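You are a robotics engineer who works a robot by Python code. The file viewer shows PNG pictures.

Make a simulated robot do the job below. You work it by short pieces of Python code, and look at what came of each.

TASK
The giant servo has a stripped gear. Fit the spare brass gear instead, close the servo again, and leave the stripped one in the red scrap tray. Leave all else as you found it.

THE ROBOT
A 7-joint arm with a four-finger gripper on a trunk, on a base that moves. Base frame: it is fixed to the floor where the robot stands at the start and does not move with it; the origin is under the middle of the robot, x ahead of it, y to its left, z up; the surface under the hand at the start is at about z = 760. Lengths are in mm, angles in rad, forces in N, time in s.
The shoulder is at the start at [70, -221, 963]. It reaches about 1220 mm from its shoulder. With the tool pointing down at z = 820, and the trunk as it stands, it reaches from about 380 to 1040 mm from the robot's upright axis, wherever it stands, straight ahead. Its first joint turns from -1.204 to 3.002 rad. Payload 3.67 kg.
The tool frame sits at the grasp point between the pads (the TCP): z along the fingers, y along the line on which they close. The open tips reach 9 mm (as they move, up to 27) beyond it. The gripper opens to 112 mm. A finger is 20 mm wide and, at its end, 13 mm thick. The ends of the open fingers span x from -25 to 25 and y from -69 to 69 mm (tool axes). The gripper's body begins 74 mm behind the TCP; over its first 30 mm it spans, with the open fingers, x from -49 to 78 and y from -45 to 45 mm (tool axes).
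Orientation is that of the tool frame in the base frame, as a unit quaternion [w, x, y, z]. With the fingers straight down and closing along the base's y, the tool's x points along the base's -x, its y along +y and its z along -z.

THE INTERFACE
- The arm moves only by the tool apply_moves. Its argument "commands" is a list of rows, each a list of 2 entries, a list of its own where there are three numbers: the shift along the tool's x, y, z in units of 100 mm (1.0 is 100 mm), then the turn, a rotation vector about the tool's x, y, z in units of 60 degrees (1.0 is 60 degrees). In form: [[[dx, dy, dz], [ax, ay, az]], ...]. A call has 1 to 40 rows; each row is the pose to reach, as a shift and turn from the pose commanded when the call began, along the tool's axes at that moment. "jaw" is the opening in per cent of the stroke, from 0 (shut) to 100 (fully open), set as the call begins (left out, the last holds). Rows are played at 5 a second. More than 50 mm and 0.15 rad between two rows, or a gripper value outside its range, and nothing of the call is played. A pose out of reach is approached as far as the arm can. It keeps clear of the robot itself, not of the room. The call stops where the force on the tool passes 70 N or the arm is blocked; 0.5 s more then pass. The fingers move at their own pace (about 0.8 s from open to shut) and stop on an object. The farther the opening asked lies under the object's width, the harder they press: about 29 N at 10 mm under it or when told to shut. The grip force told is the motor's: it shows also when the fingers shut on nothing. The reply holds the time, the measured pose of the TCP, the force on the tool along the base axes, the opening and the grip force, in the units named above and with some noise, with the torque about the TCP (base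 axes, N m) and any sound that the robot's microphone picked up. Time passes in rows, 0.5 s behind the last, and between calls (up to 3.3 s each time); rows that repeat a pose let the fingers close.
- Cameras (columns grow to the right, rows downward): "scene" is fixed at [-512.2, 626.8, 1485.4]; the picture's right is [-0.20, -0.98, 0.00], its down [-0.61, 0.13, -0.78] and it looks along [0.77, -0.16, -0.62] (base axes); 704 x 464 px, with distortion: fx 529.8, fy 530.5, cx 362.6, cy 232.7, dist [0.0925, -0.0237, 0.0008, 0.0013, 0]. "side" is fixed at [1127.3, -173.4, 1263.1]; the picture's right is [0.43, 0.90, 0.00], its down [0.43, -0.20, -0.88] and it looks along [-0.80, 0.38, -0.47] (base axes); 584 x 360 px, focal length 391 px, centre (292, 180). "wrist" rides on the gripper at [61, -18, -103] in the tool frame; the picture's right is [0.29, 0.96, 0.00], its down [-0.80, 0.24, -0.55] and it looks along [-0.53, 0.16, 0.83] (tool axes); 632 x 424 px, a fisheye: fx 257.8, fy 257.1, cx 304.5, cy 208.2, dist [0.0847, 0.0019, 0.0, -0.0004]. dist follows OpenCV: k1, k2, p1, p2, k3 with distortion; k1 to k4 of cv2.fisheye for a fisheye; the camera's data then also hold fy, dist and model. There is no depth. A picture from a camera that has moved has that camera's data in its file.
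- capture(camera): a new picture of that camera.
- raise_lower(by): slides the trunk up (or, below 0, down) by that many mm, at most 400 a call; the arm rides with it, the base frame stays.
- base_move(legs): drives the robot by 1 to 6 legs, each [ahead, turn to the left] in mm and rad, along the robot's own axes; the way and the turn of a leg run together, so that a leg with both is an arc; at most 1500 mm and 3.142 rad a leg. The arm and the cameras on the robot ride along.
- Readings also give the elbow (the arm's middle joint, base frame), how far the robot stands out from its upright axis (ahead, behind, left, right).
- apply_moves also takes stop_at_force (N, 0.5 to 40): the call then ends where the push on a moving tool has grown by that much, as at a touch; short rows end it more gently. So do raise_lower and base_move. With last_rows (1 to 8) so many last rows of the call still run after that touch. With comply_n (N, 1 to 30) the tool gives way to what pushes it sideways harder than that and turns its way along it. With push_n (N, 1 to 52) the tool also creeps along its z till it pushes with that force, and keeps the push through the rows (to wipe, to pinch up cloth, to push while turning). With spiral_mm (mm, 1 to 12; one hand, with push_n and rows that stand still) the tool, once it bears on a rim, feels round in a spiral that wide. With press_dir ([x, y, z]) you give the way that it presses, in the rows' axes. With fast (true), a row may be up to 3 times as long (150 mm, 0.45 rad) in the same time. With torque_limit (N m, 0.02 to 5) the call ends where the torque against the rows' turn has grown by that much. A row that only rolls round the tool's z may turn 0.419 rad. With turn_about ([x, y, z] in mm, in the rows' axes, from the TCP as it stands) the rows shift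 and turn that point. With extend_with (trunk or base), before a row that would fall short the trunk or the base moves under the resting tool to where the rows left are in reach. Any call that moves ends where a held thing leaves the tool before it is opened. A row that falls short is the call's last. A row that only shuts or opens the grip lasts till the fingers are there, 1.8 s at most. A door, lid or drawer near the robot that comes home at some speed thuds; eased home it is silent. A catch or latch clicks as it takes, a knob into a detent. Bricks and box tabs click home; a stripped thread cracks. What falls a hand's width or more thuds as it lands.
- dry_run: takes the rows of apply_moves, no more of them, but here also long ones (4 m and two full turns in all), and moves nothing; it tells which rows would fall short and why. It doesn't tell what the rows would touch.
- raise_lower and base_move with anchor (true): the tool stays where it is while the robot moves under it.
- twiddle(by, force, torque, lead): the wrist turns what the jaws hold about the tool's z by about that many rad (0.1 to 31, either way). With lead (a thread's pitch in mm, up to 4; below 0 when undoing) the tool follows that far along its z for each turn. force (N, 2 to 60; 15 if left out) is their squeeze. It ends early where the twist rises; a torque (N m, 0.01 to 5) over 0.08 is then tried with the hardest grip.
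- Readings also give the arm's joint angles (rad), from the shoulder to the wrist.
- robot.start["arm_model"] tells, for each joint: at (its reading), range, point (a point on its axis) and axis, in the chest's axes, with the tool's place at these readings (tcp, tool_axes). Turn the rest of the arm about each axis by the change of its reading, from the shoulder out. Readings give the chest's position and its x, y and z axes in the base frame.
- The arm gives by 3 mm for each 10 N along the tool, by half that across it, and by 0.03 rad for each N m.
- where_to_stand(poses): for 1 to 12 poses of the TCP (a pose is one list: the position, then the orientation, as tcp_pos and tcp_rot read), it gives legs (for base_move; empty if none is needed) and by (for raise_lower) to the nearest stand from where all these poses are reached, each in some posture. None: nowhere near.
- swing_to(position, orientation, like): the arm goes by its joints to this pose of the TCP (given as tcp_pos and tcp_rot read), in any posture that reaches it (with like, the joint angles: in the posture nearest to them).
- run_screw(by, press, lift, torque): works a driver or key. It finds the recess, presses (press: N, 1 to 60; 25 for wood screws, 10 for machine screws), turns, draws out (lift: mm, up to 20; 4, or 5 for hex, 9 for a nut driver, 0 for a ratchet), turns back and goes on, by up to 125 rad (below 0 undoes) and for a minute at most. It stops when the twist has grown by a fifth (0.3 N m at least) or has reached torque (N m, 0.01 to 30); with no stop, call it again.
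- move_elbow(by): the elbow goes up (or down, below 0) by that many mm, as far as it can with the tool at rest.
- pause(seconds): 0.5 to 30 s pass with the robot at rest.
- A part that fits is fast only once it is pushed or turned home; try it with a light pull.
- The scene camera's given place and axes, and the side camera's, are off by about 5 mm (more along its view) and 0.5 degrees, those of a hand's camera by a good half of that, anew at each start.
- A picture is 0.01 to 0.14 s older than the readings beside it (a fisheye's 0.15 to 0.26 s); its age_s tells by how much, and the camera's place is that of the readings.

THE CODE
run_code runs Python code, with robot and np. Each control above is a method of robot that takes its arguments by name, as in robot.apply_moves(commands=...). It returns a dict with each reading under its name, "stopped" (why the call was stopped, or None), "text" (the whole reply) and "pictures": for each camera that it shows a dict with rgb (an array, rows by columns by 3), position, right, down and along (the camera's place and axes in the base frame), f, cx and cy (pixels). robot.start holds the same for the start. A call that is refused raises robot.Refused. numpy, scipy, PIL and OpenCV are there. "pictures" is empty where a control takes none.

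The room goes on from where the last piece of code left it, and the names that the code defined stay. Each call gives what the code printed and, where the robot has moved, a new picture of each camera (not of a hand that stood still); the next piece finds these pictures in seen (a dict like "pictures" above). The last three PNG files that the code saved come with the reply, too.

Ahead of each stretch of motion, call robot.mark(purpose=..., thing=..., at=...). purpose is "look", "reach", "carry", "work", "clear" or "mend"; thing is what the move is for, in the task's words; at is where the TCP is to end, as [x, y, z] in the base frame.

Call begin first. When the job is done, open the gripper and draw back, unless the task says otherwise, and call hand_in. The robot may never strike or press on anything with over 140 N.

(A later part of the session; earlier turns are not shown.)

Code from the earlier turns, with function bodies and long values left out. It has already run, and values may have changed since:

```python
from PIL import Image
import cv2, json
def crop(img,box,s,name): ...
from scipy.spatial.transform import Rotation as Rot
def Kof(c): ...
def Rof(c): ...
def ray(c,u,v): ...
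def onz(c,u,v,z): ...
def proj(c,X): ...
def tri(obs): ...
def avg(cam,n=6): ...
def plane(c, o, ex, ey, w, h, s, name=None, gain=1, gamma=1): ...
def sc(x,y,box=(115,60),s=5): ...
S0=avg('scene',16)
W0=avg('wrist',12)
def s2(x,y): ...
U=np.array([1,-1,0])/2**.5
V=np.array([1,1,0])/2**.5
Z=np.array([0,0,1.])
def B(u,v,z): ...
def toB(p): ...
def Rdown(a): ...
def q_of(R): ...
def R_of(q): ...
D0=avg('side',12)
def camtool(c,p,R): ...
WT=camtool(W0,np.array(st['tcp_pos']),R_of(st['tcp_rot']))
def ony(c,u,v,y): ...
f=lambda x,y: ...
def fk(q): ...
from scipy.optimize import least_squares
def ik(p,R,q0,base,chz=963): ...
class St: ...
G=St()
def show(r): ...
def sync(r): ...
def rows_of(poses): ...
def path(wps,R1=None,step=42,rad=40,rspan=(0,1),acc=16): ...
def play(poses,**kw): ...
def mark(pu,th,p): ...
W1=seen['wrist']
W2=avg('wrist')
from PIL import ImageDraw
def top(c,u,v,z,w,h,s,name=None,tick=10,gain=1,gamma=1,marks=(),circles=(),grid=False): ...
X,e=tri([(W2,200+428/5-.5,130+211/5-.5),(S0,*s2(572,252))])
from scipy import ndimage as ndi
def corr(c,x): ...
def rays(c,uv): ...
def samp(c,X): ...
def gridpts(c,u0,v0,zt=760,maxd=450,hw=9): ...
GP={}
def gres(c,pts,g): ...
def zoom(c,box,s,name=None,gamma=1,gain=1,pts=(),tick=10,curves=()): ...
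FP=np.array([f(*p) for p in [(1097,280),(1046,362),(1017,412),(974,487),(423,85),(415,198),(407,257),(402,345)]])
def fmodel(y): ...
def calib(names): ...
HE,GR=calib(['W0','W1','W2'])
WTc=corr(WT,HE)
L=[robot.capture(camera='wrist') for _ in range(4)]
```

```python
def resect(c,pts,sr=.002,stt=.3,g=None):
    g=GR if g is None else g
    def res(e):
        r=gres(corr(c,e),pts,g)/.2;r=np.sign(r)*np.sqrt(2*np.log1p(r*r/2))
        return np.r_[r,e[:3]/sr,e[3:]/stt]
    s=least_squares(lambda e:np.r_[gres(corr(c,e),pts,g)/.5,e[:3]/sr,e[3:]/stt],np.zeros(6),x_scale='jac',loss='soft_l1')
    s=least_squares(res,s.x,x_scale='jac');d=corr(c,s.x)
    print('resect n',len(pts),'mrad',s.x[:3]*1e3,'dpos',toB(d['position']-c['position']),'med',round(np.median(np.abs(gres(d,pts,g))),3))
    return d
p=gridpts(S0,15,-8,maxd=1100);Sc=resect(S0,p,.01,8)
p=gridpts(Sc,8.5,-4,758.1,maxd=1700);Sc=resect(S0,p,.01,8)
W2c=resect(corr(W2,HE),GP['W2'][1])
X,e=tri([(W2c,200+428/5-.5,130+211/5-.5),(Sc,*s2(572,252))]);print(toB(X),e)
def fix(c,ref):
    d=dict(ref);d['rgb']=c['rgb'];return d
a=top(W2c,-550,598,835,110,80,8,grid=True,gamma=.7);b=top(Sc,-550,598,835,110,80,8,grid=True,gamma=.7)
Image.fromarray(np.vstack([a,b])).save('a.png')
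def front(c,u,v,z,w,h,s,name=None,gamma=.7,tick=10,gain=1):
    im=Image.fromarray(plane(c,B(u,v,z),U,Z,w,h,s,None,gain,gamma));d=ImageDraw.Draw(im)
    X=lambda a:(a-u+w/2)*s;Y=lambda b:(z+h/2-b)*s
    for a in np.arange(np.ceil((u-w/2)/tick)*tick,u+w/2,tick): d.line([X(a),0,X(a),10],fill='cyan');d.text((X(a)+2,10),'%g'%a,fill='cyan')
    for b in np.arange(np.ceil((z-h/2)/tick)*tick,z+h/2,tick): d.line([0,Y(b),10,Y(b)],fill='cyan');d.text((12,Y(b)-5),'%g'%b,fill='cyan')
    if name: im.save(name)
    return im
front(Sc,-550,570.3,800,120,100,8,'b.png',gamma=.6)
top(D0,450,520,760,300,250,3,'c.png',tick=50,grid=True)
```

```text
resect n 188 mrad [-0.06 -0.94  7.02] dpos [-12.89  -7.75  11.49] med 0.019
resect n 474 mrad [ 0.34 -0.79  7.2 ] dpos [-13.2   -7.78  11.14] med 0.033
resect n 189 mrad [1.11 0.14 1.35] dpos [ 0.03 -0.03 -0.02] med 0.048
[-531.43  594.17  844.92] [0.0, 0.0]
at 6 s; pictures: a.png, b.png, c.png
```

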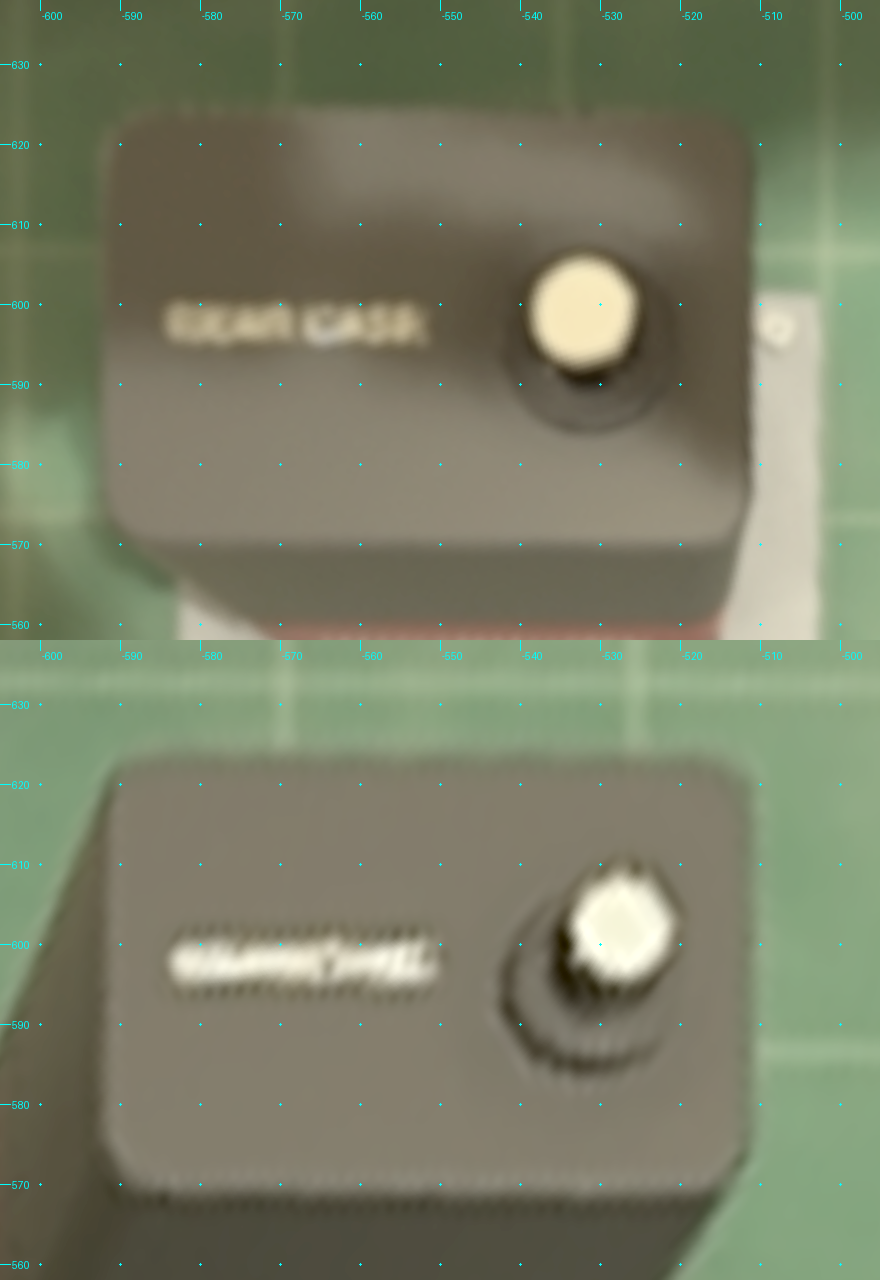

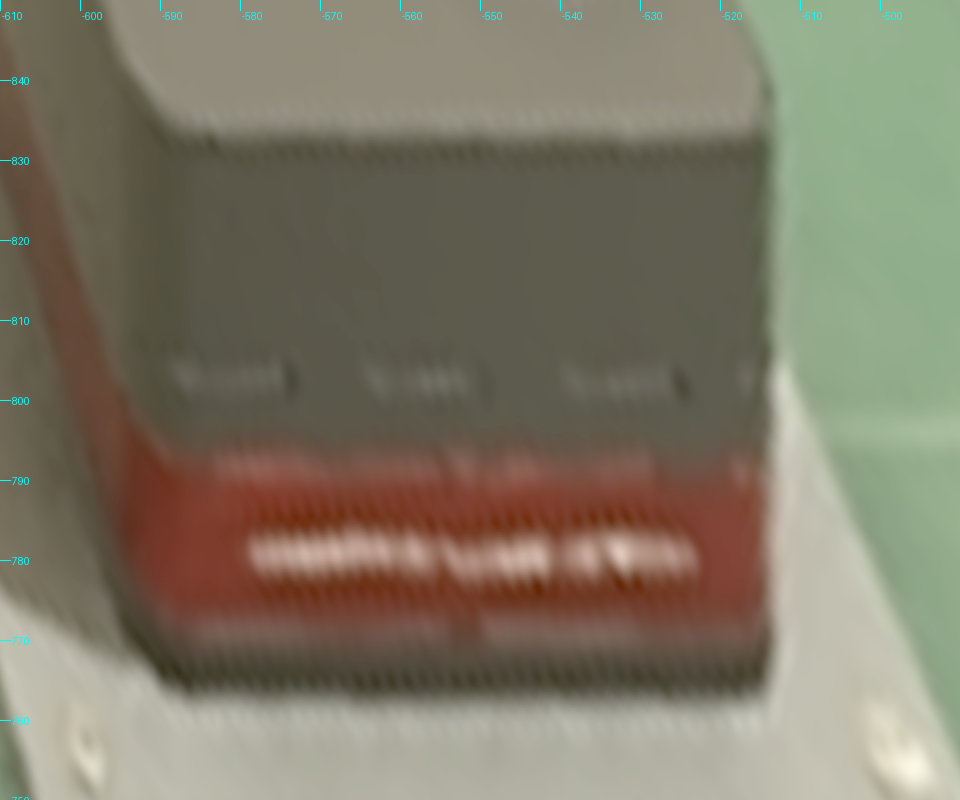

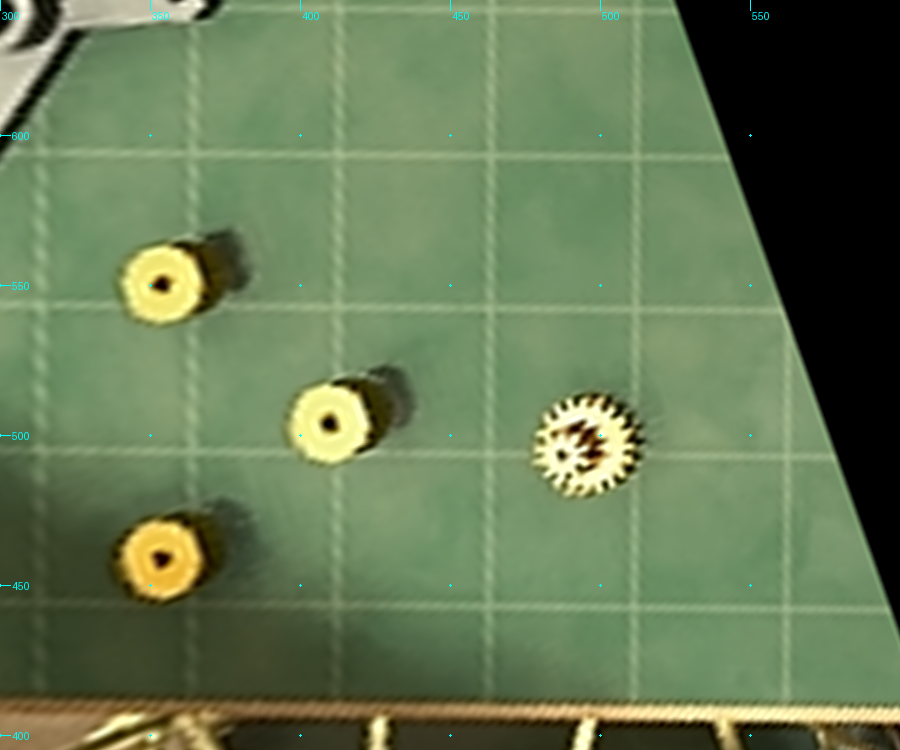

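```python
ZT=GR[0]
def wcam(n=5,name=None):
    c=avg('wrist',n);c0=corr(c,HE);p=gridpts(c0,GR[1],GR[2]-(toB(c['position'])[0]+543)*.0043,GR[0],maxd=420,hw=7)
    if name: GP[name]=(c,p)
    return resect(c0,p,.0025,.4)
def tcp_from(c):
    R=Rof(c)@Rof(WTc).T;p=c['position']-R@WTc['position']
    print('vis tcp',toB(p),'az',round(np.degrees(np.arctan2(R[1,0],R[0,0]))%360,2),'tilt',toB(R[:,2])[:2]*1000);return p,R
tcp_from(W2c)
CV=B(-551.8,597.0,837.5)
mark('reach','servo cover',CV)
r=play(path([CV+25*Z,CV],Rdown(224.7),rad=20,acc=10,rspan=(0,.6)),jaw=86)
W3=wcam(name='W3');tcp_from(W3)
top(W3,-550,598,834.3,130,90,9,'a.png',grid=True,gamma=.7)
```

```text
vis tcp [-542.3   583.35  894.13] az 225.11 tilt [ 2.7  -3.24]
t 7.4 uvz [-552.25  597.93  837.  ] cmd [-551.8  597.   837.5] az 224.67 tilt(mrad) [-1.07  2.62] F [ 0.07 -0.92 -0.8 ] M [ 0.02  0.01 -0.03] open 96.0 grip 0.0 stopped None
resect n 133 mrad [-2.07  0.02  0.69] dpos [-1.75 -0.24 -1.4 ] med 0.032
vis tcp [-552.13  597.46  835.07] az 224.62 tilt [-2.23  5.36]
at 7 s; pictures: scene, wrist, side, a.png
```

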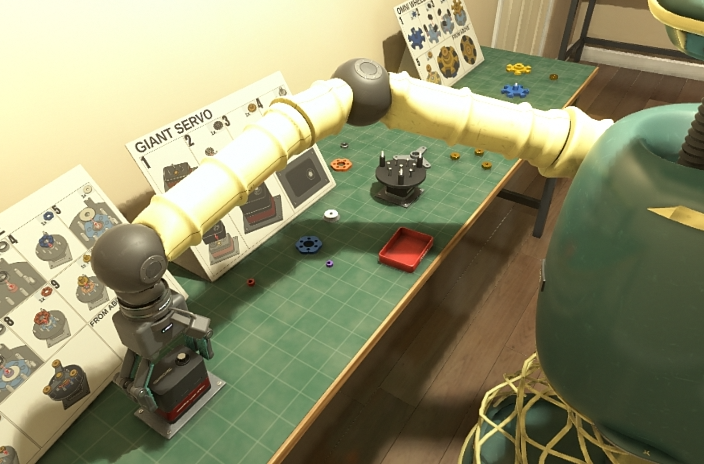

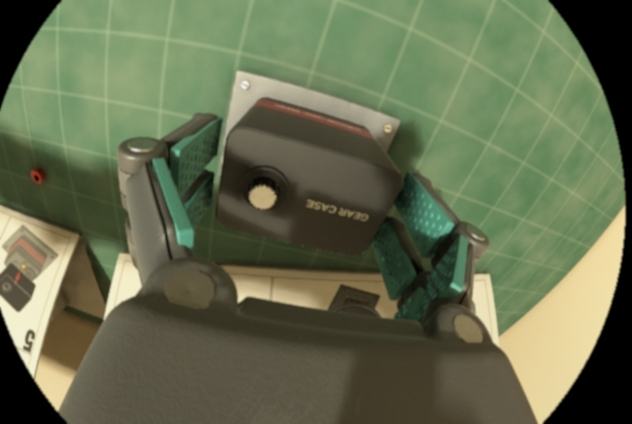

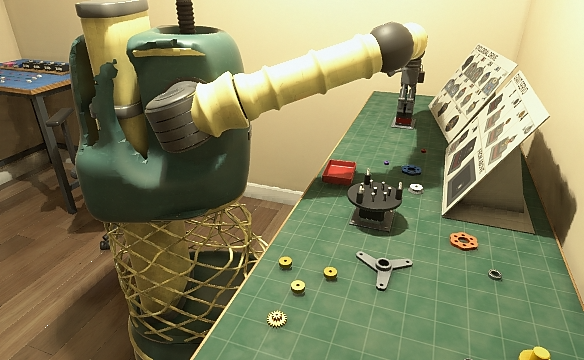

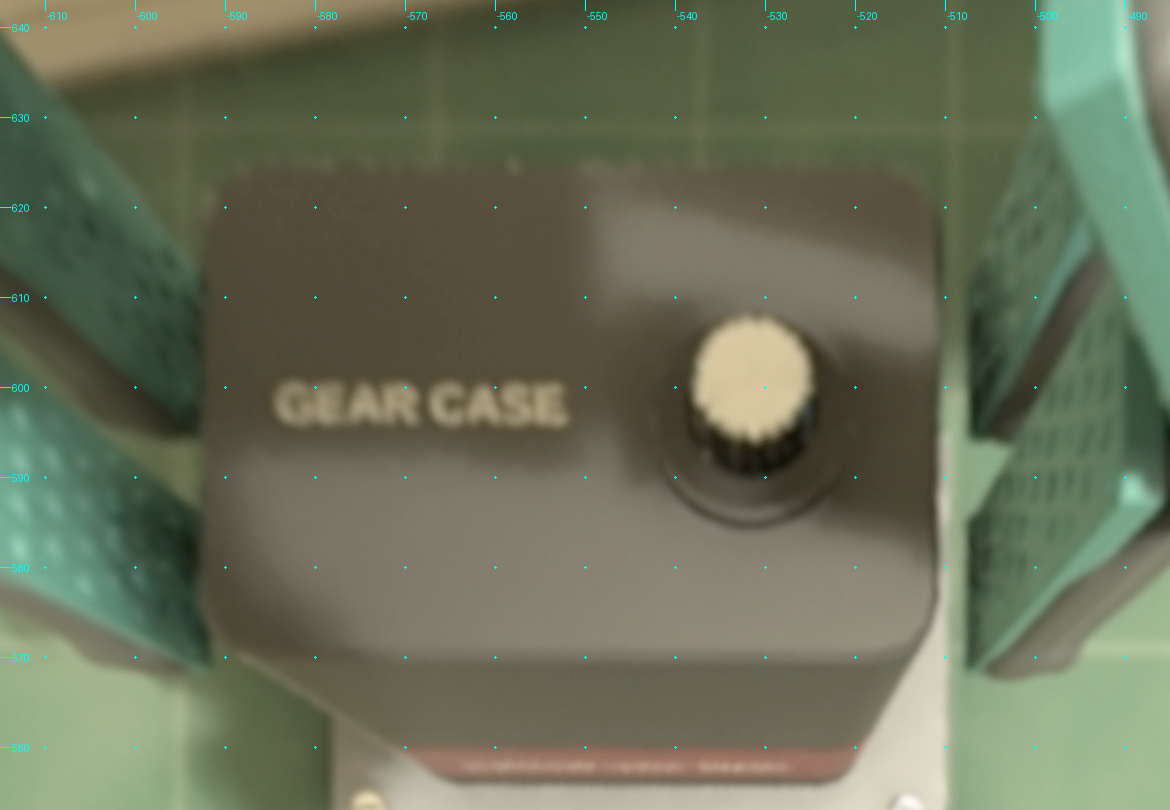

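```python
def hold(n=1): return [(G.p.copy(),G.R.copy())]*n
r=play(hold(),jaw=64)
W4=wcam(name='W4');COVER_HOME=tcp_from(W4);COVER_READ=r
mark('carry','servo cover',CV+52*Z)
r=play(path([CV+14*Z],step=4,acc=2),stop_at_force=20);print(r['text'])
W5=wcam(name='W5');tcp_from(W5)
zoom(avg('scene'),(110,300,250,450),6,'a.png',gamma=.7)
```

```text
t 7.9 uvz [-550.98  596.66  834.7 ] cmd [-551.8  597.   837.5] az 224.56 tilt(mrad) [-0.3   4.46] F [ 0.49 -0.35  0.5 ] M [-0.03 -0.07 -0.04] open 81.8 grip 28.3 stopped None
resect n 145 mrad [-1.57  1.47  0.79] dpos [-1.67  0.4  -0.37] med 0.047
vis tcp [-551.55  596.42  835.32] az 224.64 tilt [-2.71  5.57]
t 9.4 uvz [-552.39  596.8   851.1 ] cmd [-551.8  597.   851.5] az 224.67 tilt(mrad) [0.77 1.85] F [ 0.21  0.49 -1.  ] M [0.01 0.01 0.  ] open 81.8 grip 28.2 stopped None
time_s: 9.4
tcp_pos: [31.4, 812.6, 851.1]
tcp_rot: [0.001, -0.38, 0.925, 0.0]
contact_force: [0.5, 0.2, -1.0]
moment: [0.01, 0.0, 0.0]
opening: 81.8
grasp_force: 28.2
joint angles: [1.887, -0.15, 1.342, 1.155, 1.967, 1.456, -1.566]
elbow: [345.0, 450.9, 1115.6]
joints allow a turn about the tool's z of: [4.014, -1.396]
trunk travel left (down, up): [-411.0, 429.0]
robot x, y, heading: [1.1, -0.3, 1.111]
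stands out: [795.0, 280.0, 400.0, 300.0]
chest position: [0.1, 0.7, 963.7]
chest axes: [[0.4452, 0.8954, -0.0002], [-0.8954, 0.4452, 0.0], [0.0001, 0.0002, 1.0]]
heard: pop
time_s: 9.4
tcp_pos: [31.4, 812.6, 851.1]
tcp_rot: [0.001, -0.38, 0.925, 0.0]
contact_force: [0.5, 0.2, -1.0]
moment: [0.01, 0.0, 0.0]
opening: 81.8
grasp_force: 28.2
joint angles: [1.887, -0.15, 1.342, 1.155, 1.967, 1.456, -1.566]
elbow: [345.0, 450.9, 1115.6]
joints allow a turn about the tool's z of: [4.014, -1.396]
trunk travel left (down, up): [-411.0, 429.0]
robot x, y, heading: [1.1, -0.3, 1.111]
stands out: [795.0, 280.0, 400.0, 300.0]
chest position: [0.1, 0.7, 963.7]
chest axes: [[0.4452, 0.8954, -0.0002], [-0.8954, 0.4452, 0.0], [0.0001, 0.0002, 1.0]]
heard: pop
resect n 146 mrad [-4.27  1.64 -0.08] dpos [-1.06  1.18 -1.65] med 0.035
vis tcp [-552.56  597.04  850.48] az 224.64 tilt [-2.61  6.09]
at 9 s; pictures: scene, wrist, side, a.png
```

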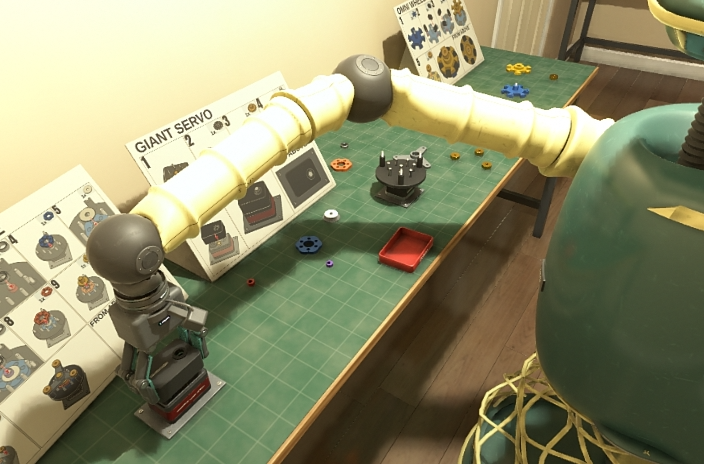

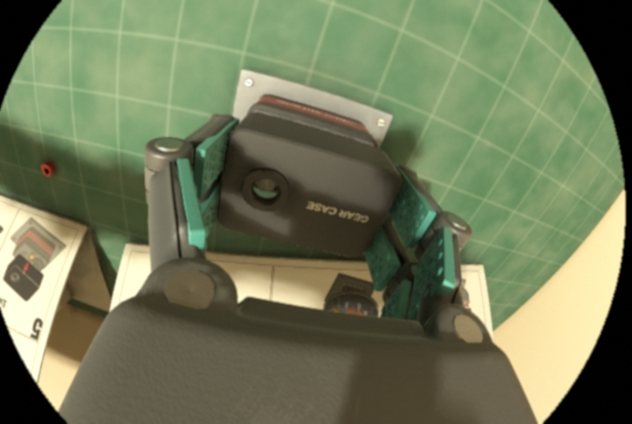

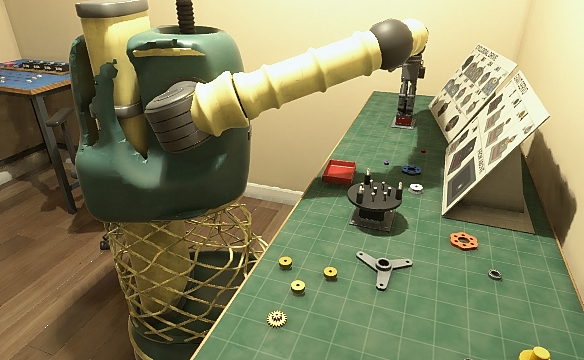

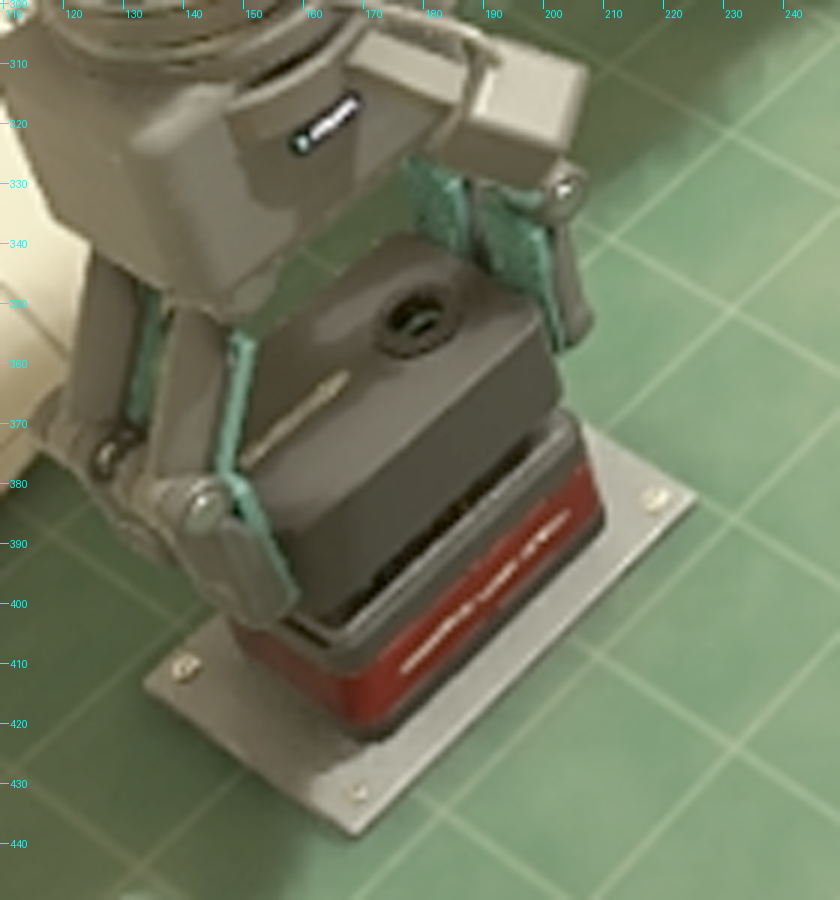

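```python
def play(poses,**kw):
    r=robot.apply_moves(commands=rows_of(poses),**kw)
    if r['stopped'] or 'push_n' in kw or 'comply_n' in kw: sync(r)
    else: G.p,G.R=poses[-1]
    show(r)
    std=('time_s','tcp_pos','tcp_rot','contact_force','moment','opening','grasp_force','joint angles','elbow','joints allow','trunk travel','robot x','stands out','chest ')
    for l in r['text'].split('\n'):
        if not l.startswith(std): print('   >>',l)
    return r
CP=B(-551.8,503,790)
mark('carry','servo cover',CP)
r=play(path([CV+68*Z,CP+115*Z,CP+8*Z],rad=[16,22],step=30,acc=10))
r=play(path([CP-4*Z],step=2,acc=4),stop_at_force=3)
W6=wcam(name='W6');tcp_from(W6)
S6=fix(avg('scene'),Sc)
zoom(S6,(110,300,300,460),6,'a.png',gamma=.7)
```

```text
t 12.3 uvz [-552.46  502.26  797.2 ] cmd [-551.8  503.   798. ] az 224.67 tilt(mrad) [-1.85  0.77] F [0.64 0.21 0.1 ] M [ 0.01  0.03 -0.02] open 81.8 grip 27.9 stopped None
t 13.8 uvz [-552.6   501.69  790.4 ] cmd [-552.6   501.69  790.4 ] az 224.67 tilt(mrad) [0.77 1.85] F [-0.42 -0.42  0.7 ] M [ 0.03  0.01 -0.02] open 81.8 grip 27.4 stopped stopped in row 5: the force on the tool changed by as much as was asked; the commanded pose now lies on the row's line, as far along as the tool got
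   >> stopped in row 5: the force on the tool changed by as much as was asked; the commanded pose now lies on the row's line, as far along as the tool got
resect n 128 mrad [-2.99  1.01  0.7 ] dpos [-0.76 -0.44 -0.75] med 0.05
vis tcp [-553.15  501.81  790.23] az 224.65 tilt [-2.24  5.53]
at 14 s; pictures: scene, wrist, side, a.png
```

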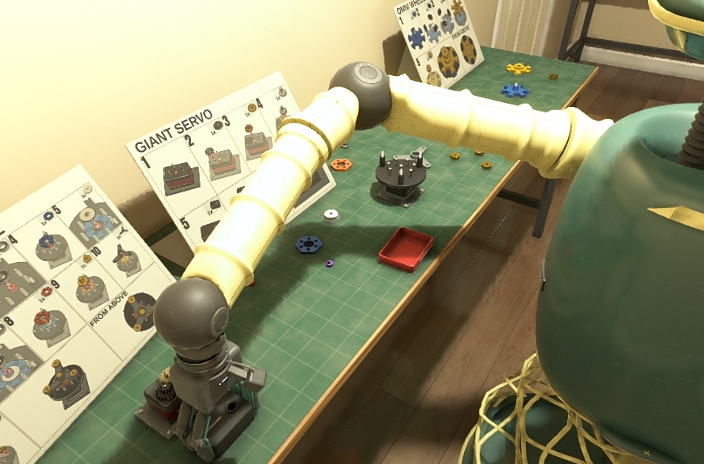

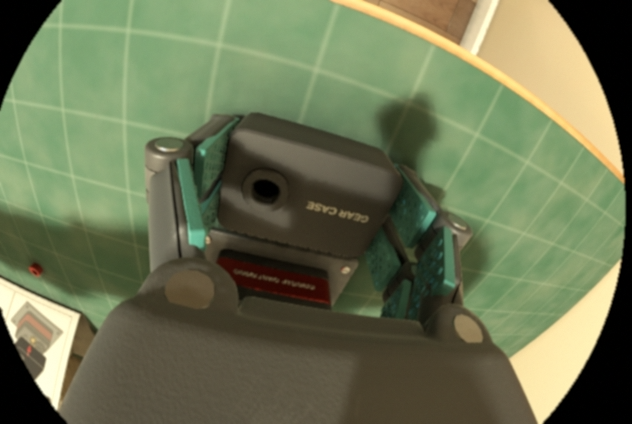

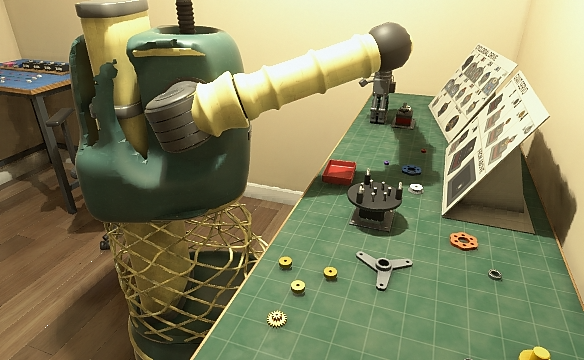

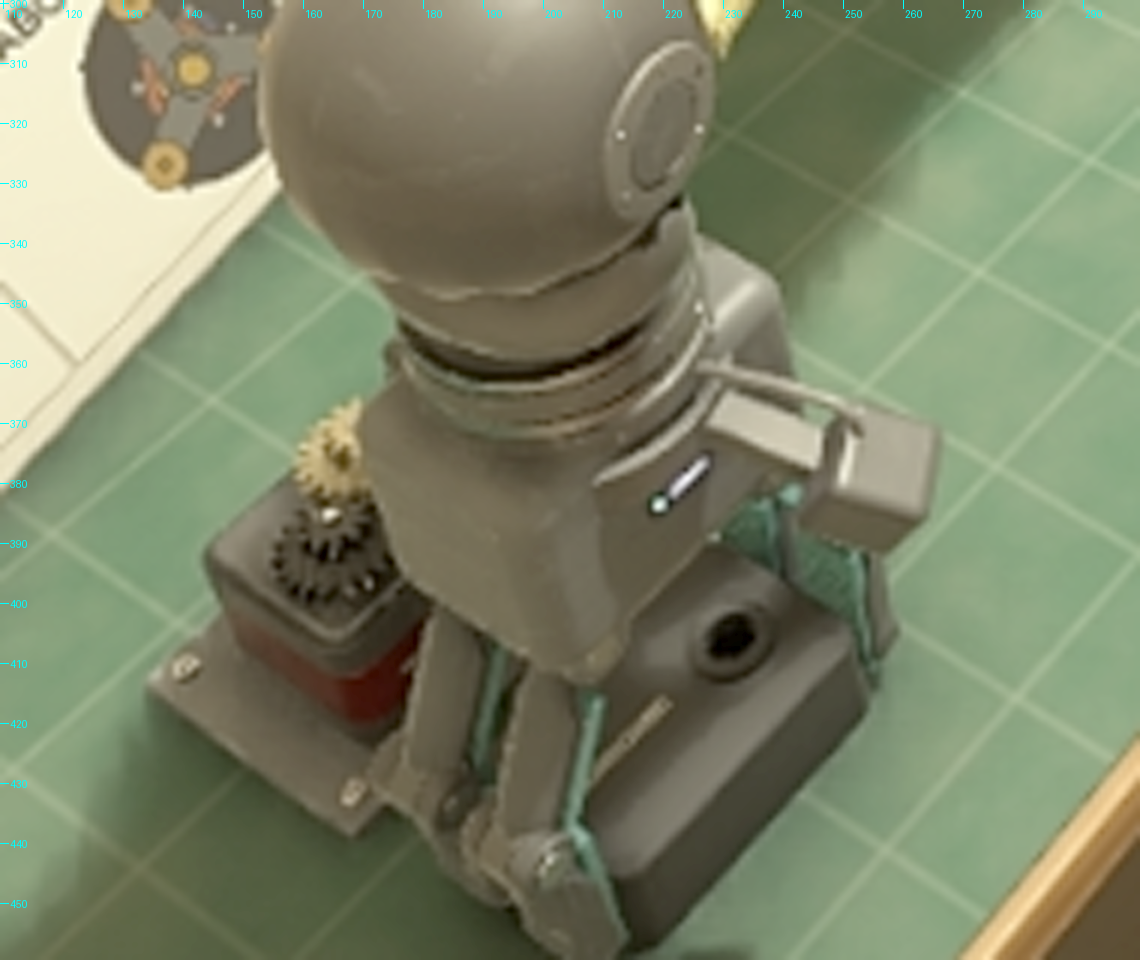

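```python
G.p=B(-551.8,503,790.4);G.R=Rdown(224.7)
COVER_PARK=tcp_from(W6)
def play(poses,**kw):
    p0=G.p.copy();R0=G.R.copy()
    r=robot.apply_moves(commands=rows_of(poses),**kw)
    if 'push_n' in kw or 'comply_n' in kw: G.p=np.array(r['tcp_pos']);G.R=poses[-1][1]
    elif r['stopped']:
        m=np.array(r['tcp_pos']);Rm=R_of(r['tcp_rot']);best=None;prev=(p0,R0)
        for p,R in poses:
            rv=Rot.from_matrix(prev[1].T@R).as_rotvec()
            for t in np.linspace(0,1,41):
                pp=prev[0]+(p-prev[0])*t;RR=prev[1]@Rot.from_rotvec(rv*t).as_matrix()
                e=np.sum((pp-m)**2)+(100*Rot.from_matrix(RR.T@Rm).magnitude())**2
                if best is None or e<best[0]: best=(e,pp,RR)
            prev=(p,R)
        G.p,G.R=best[1:]
    else: G.p,G.R=poses[-1]
    show(r)
    std=('time_s','tcp_pos','tcp_rot','contact_force','moment','opening','grasp_force','joint angles','elbow','joints allow','trunk travel','robot x','stands out','chest ','stopped in')
    for l in r['text'].split('\n'):
        if not l.startswith(std): print('   >>',l)
    return r
mark('clear','servo cover',CP+70*Z)
r=play(hold(),jaw=86)
W7=wcam()
mark('reach','output gear',B(-531.4,609,858))
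r=play(path([CP+92*Z,B(-535,603,880)],rad=35,step=32,acc=12))
W8=wcam(8,name='W8');tcp_from(W8)
S8=fix(avg('scene',10),Sc)
zoom(W8,(240,80,400,210),7,'a.png',gamma=.7)
zoom(S8,(130,335,230,440),10,'b.png',gamma=.7)
top(W8,-550,598,815,100,80,11,'c.png',grid=True,gamma=.7)
```

```text
vis tcp [-553.15  501.81  790.23] az 224.65 tilt [-2.24  5.53]
t 14.4 uvz [-552.67  501.9   790.2 ] cmd [-551.8  503.   790.4] az 224.67 tilt(mrad) [0.77 1.85] F [-0.42  0.28  0.  ] M [-0.01 -0.01 -0.01] open 96.3 grip 0.1 stopped None
   >> mean force: [-0.18, -0.42, 0.11]
resect n 121 mrad [-2.71  0.83  0.76] dpos [-0.73 -0.41 -0.75] med 0.046
t 16.6 uvz [-534.57  601.61  880.1 ] cmd [-535.  603.  880.] az 224.67 tilt(mrad) [0.77 1.85] F [-0.28 -0.14  0.3 ] M [-0.01  0.04 -0.03] open 96.3 grip 0.0 stopped None
resect n 151 mrad [-2.92  0.36  1.52] dpos [-1.69 -0.61 -1.89] med 0.036
vis tcp [-535.03  600.76  879.66] az 224.66 tilt [-1.85  3.39]
at 17 s; pictures: scene, wrist, side, a.png, b.png, c.png
```

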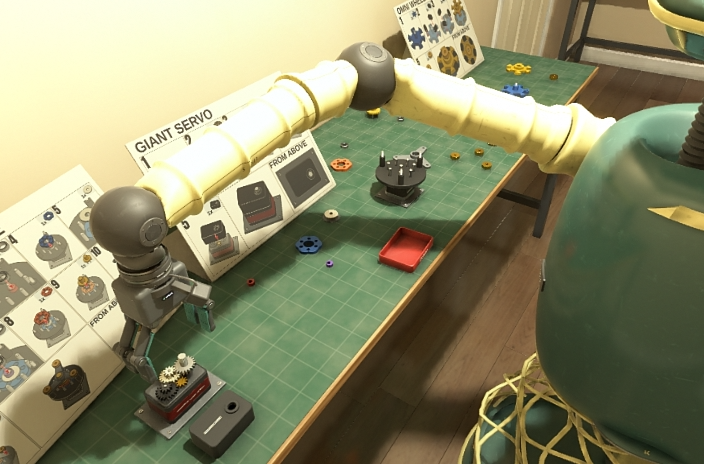

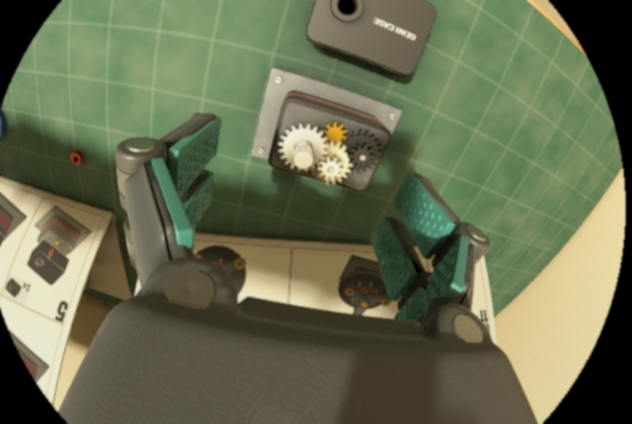

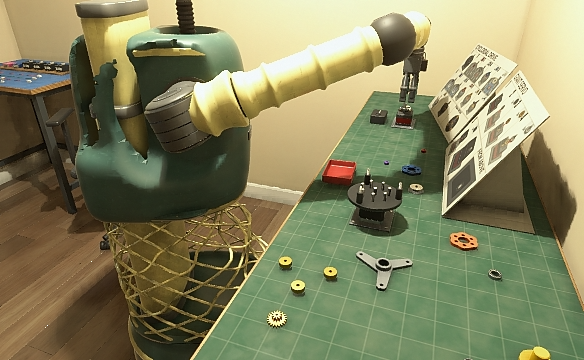

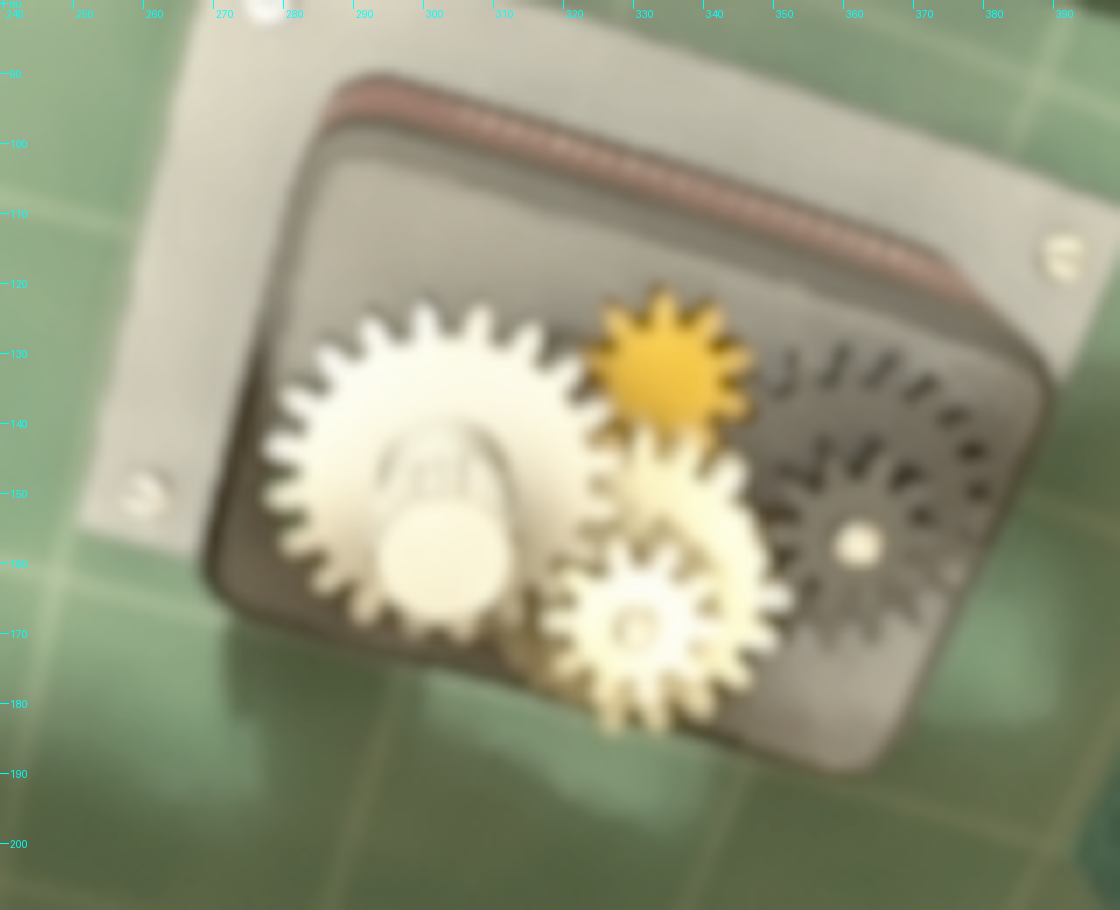

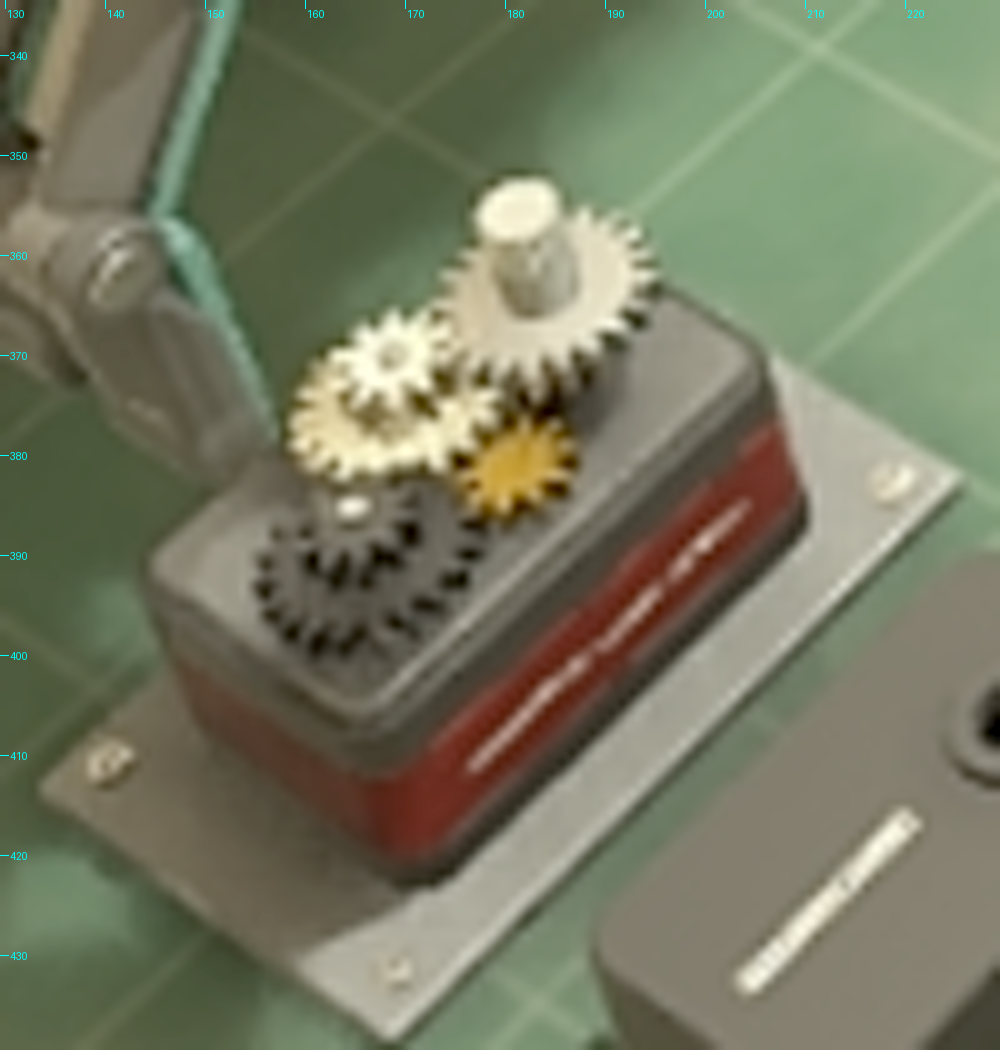

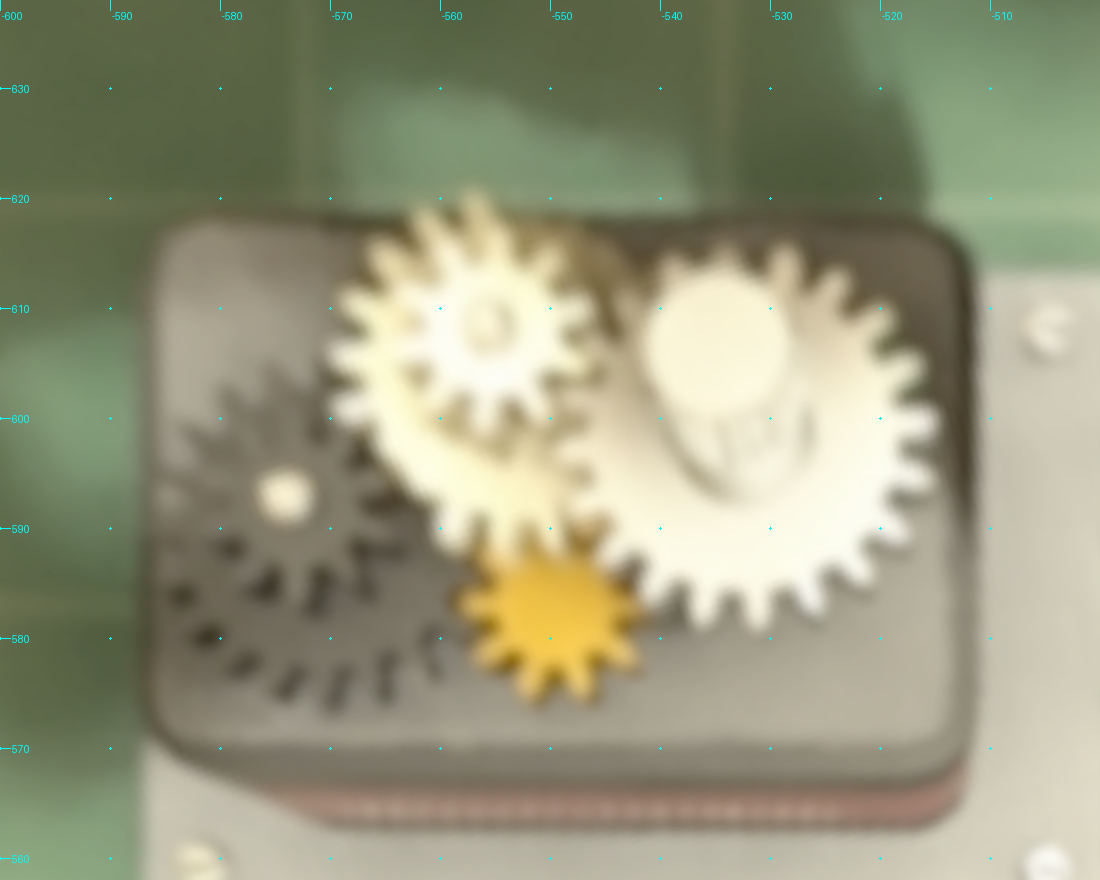

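```python
zw=lambda x,y:(240+x/7-.5,80+y/7-.5);zs=lambda x,y:(130+x/10-.5,335+y/10-.5)
for n,a,b in [('shaft',(443,565),(517,209)),('mid pin',(636,628),(393,356)),('g1 pin',(858,545),(351,507)),('motor',(668,372),(512,462))]:
    X,e=tri([(W8,*zw(*a)),(S8,*zs(*b))]);print(n,toB(X),e)
def pair(cs,u,v,zl,w,h,s,name,**kw):
    Image.fromarray(np.vstack([np.hstack([np.array(top(c,u,v,z,w,h,s,grid=True,**kw)) for c in cs]) for z in zl])).save(name)
pair([W8,S8],-545,598,[828,819],70,50,10,'a.png',gamma=1.3)
pair([W8,S8],-552,598,[811,805],90,62,8,'b.png',gamma=.7)
```

```text
shaft [-531.28  594.84  844.63] [0.2, 0.2]
mid pin [-552.49  602.94  827.36] [0.2, 0.2]
g1 pin [-571.7   590.95  821.56] [0.2, 0.2]
motor [-550.32  582.67  813.36] [0.6, 0.6]
at 17 s; pictures: a.png, b.png
```

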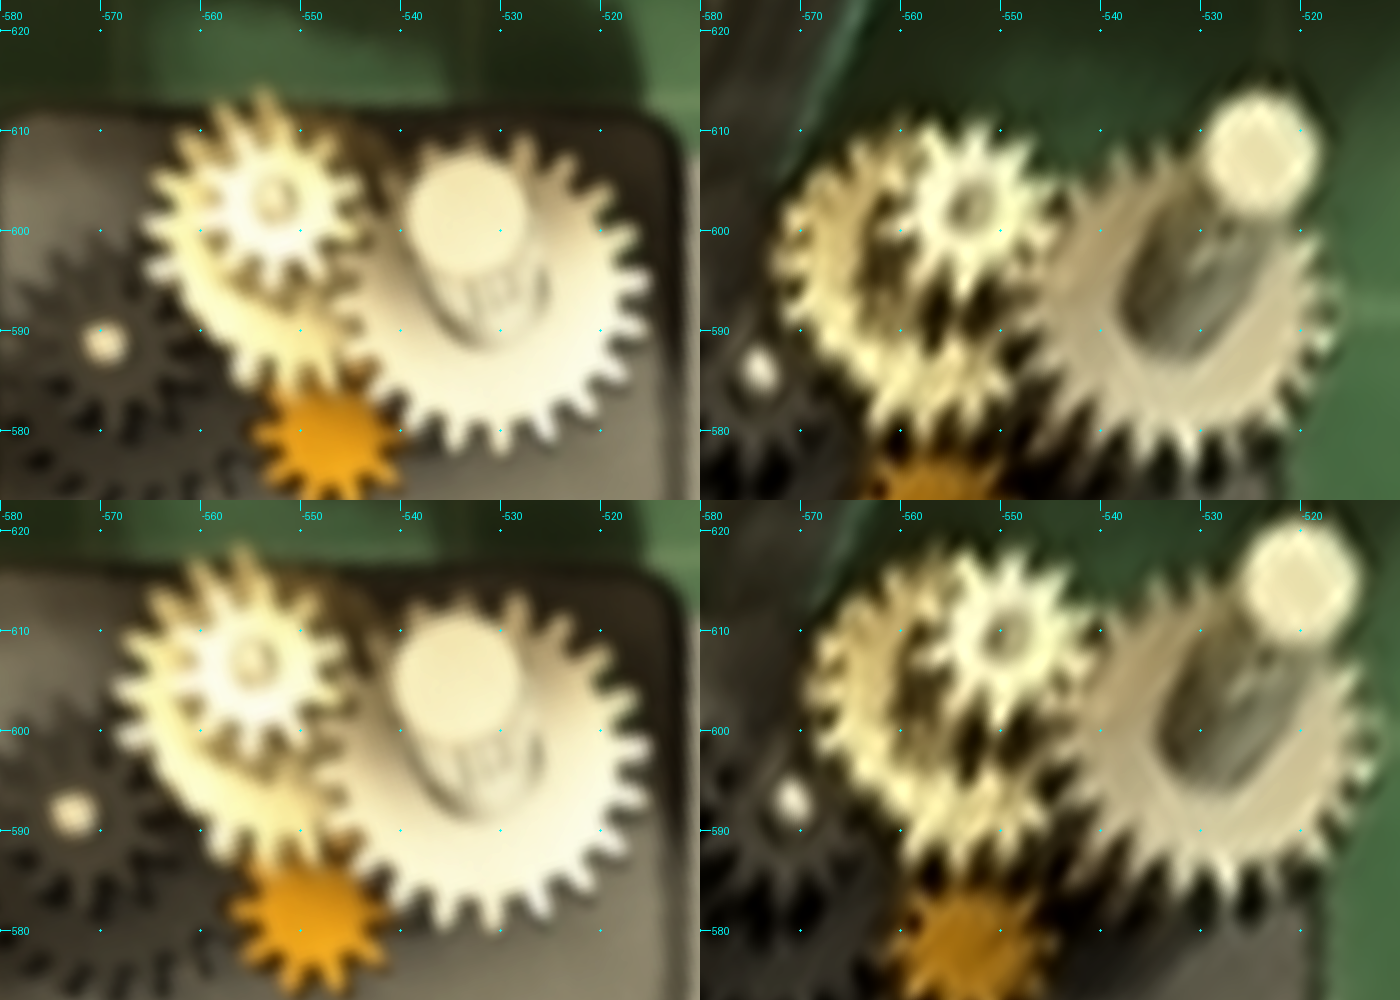

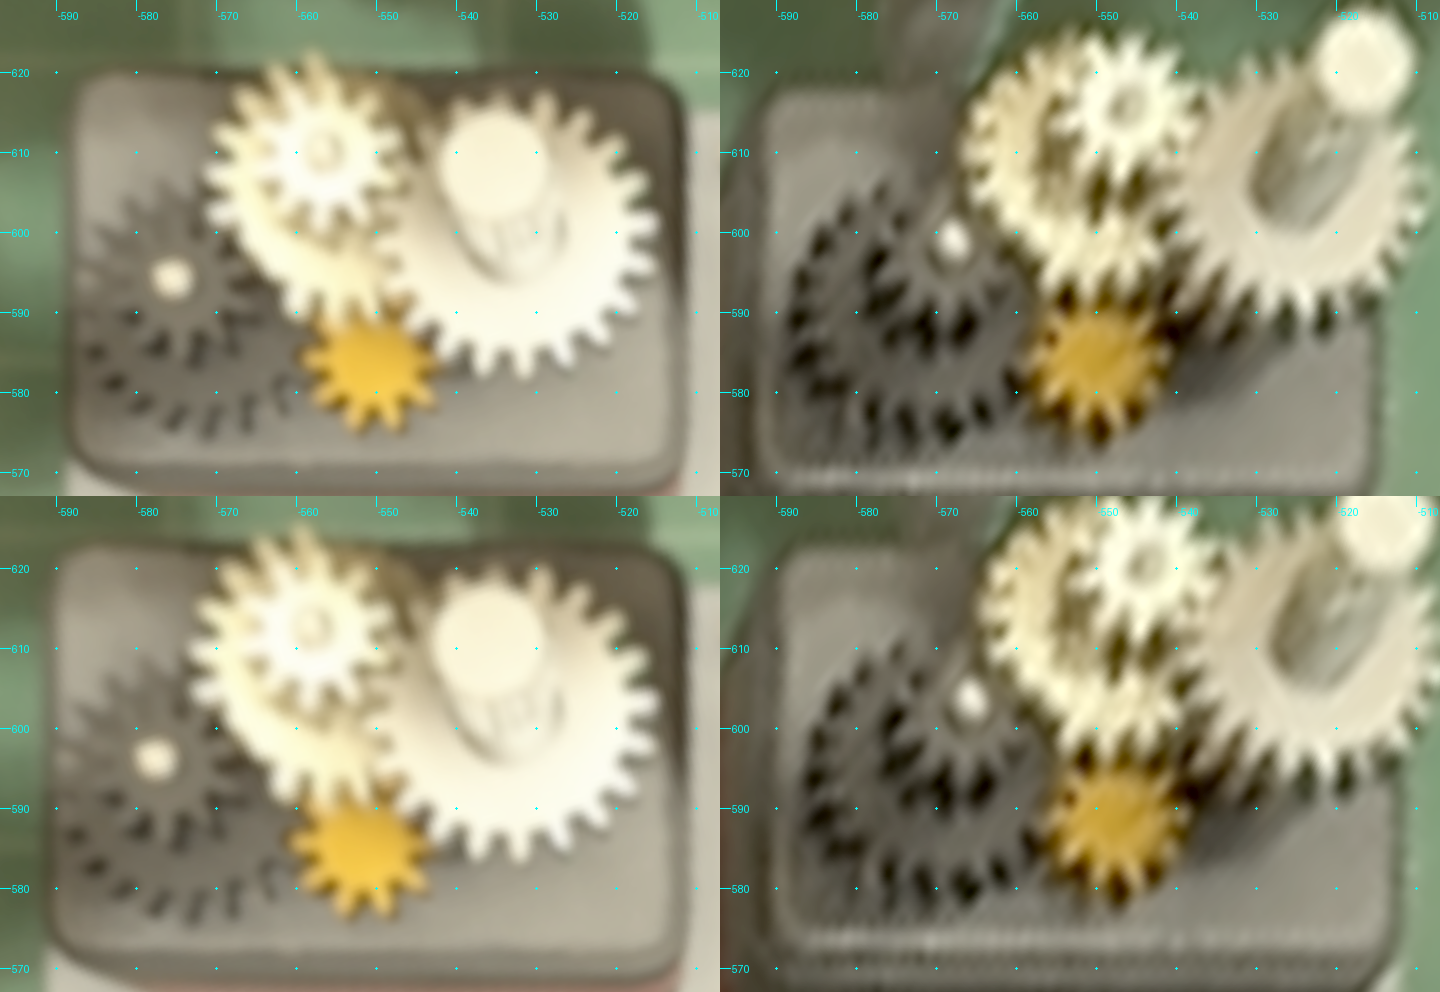

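```python
OUT=B(-531.3,594.6,0);MID=B(-552.5,602.9,0);G1=B(-571.7,591,0)
tg=OUT+B(0.3,15,858.3)
mark('reach','output gear',tg)
r=play(path([tg+14*Z,tg],rad=8,step=8,acc=4),jaw=24)
W9=wcam(name='W9');p9,R9=tcp_from(W9)
print('shaft in tool',R9.T@(OUT+838*Z-p9))
def pads(op,zt): 
    return [proj(WTc,np.array([[x,s*op/2,z] for x,z in [(a,zt-30),(a,zt),(b,zt),(b,zt-30)]])) for s in(1,-1) for a,b in[(24.1,5.6),(-5.6,-24.1)]]
zoom(W9,(230,90,400,240),7,'a.png',gamma=.7,curves=pads(r['opening'],26.7))
zoom(avg('scene'),(130,320,230,425),10,'b.png',gamma=.7)
```

```text
t 18.1 uvz [-532.8   609.31  857.7 ] cmd [-531.   609.6  858.3] az 224.67 tilt(mrad) [0.77 1.85] F [-0.42  0.14  0.  ] M [ 0.03 -0.    0.02] open 26.5 grip 0.1 stopped None
resect n 151 mrad [-3.5   0.54  2.62] dpos [-2.   -0.58 -0.02] med 0.039
vis tcp [-532.67  609.28  858.95] az 224.65 tilt [-1.44  4.03]
shaft in tool [14.76 -1.49 20.89]
at 18 s; pictures: scene, wrist, side, a.png, b.png
```

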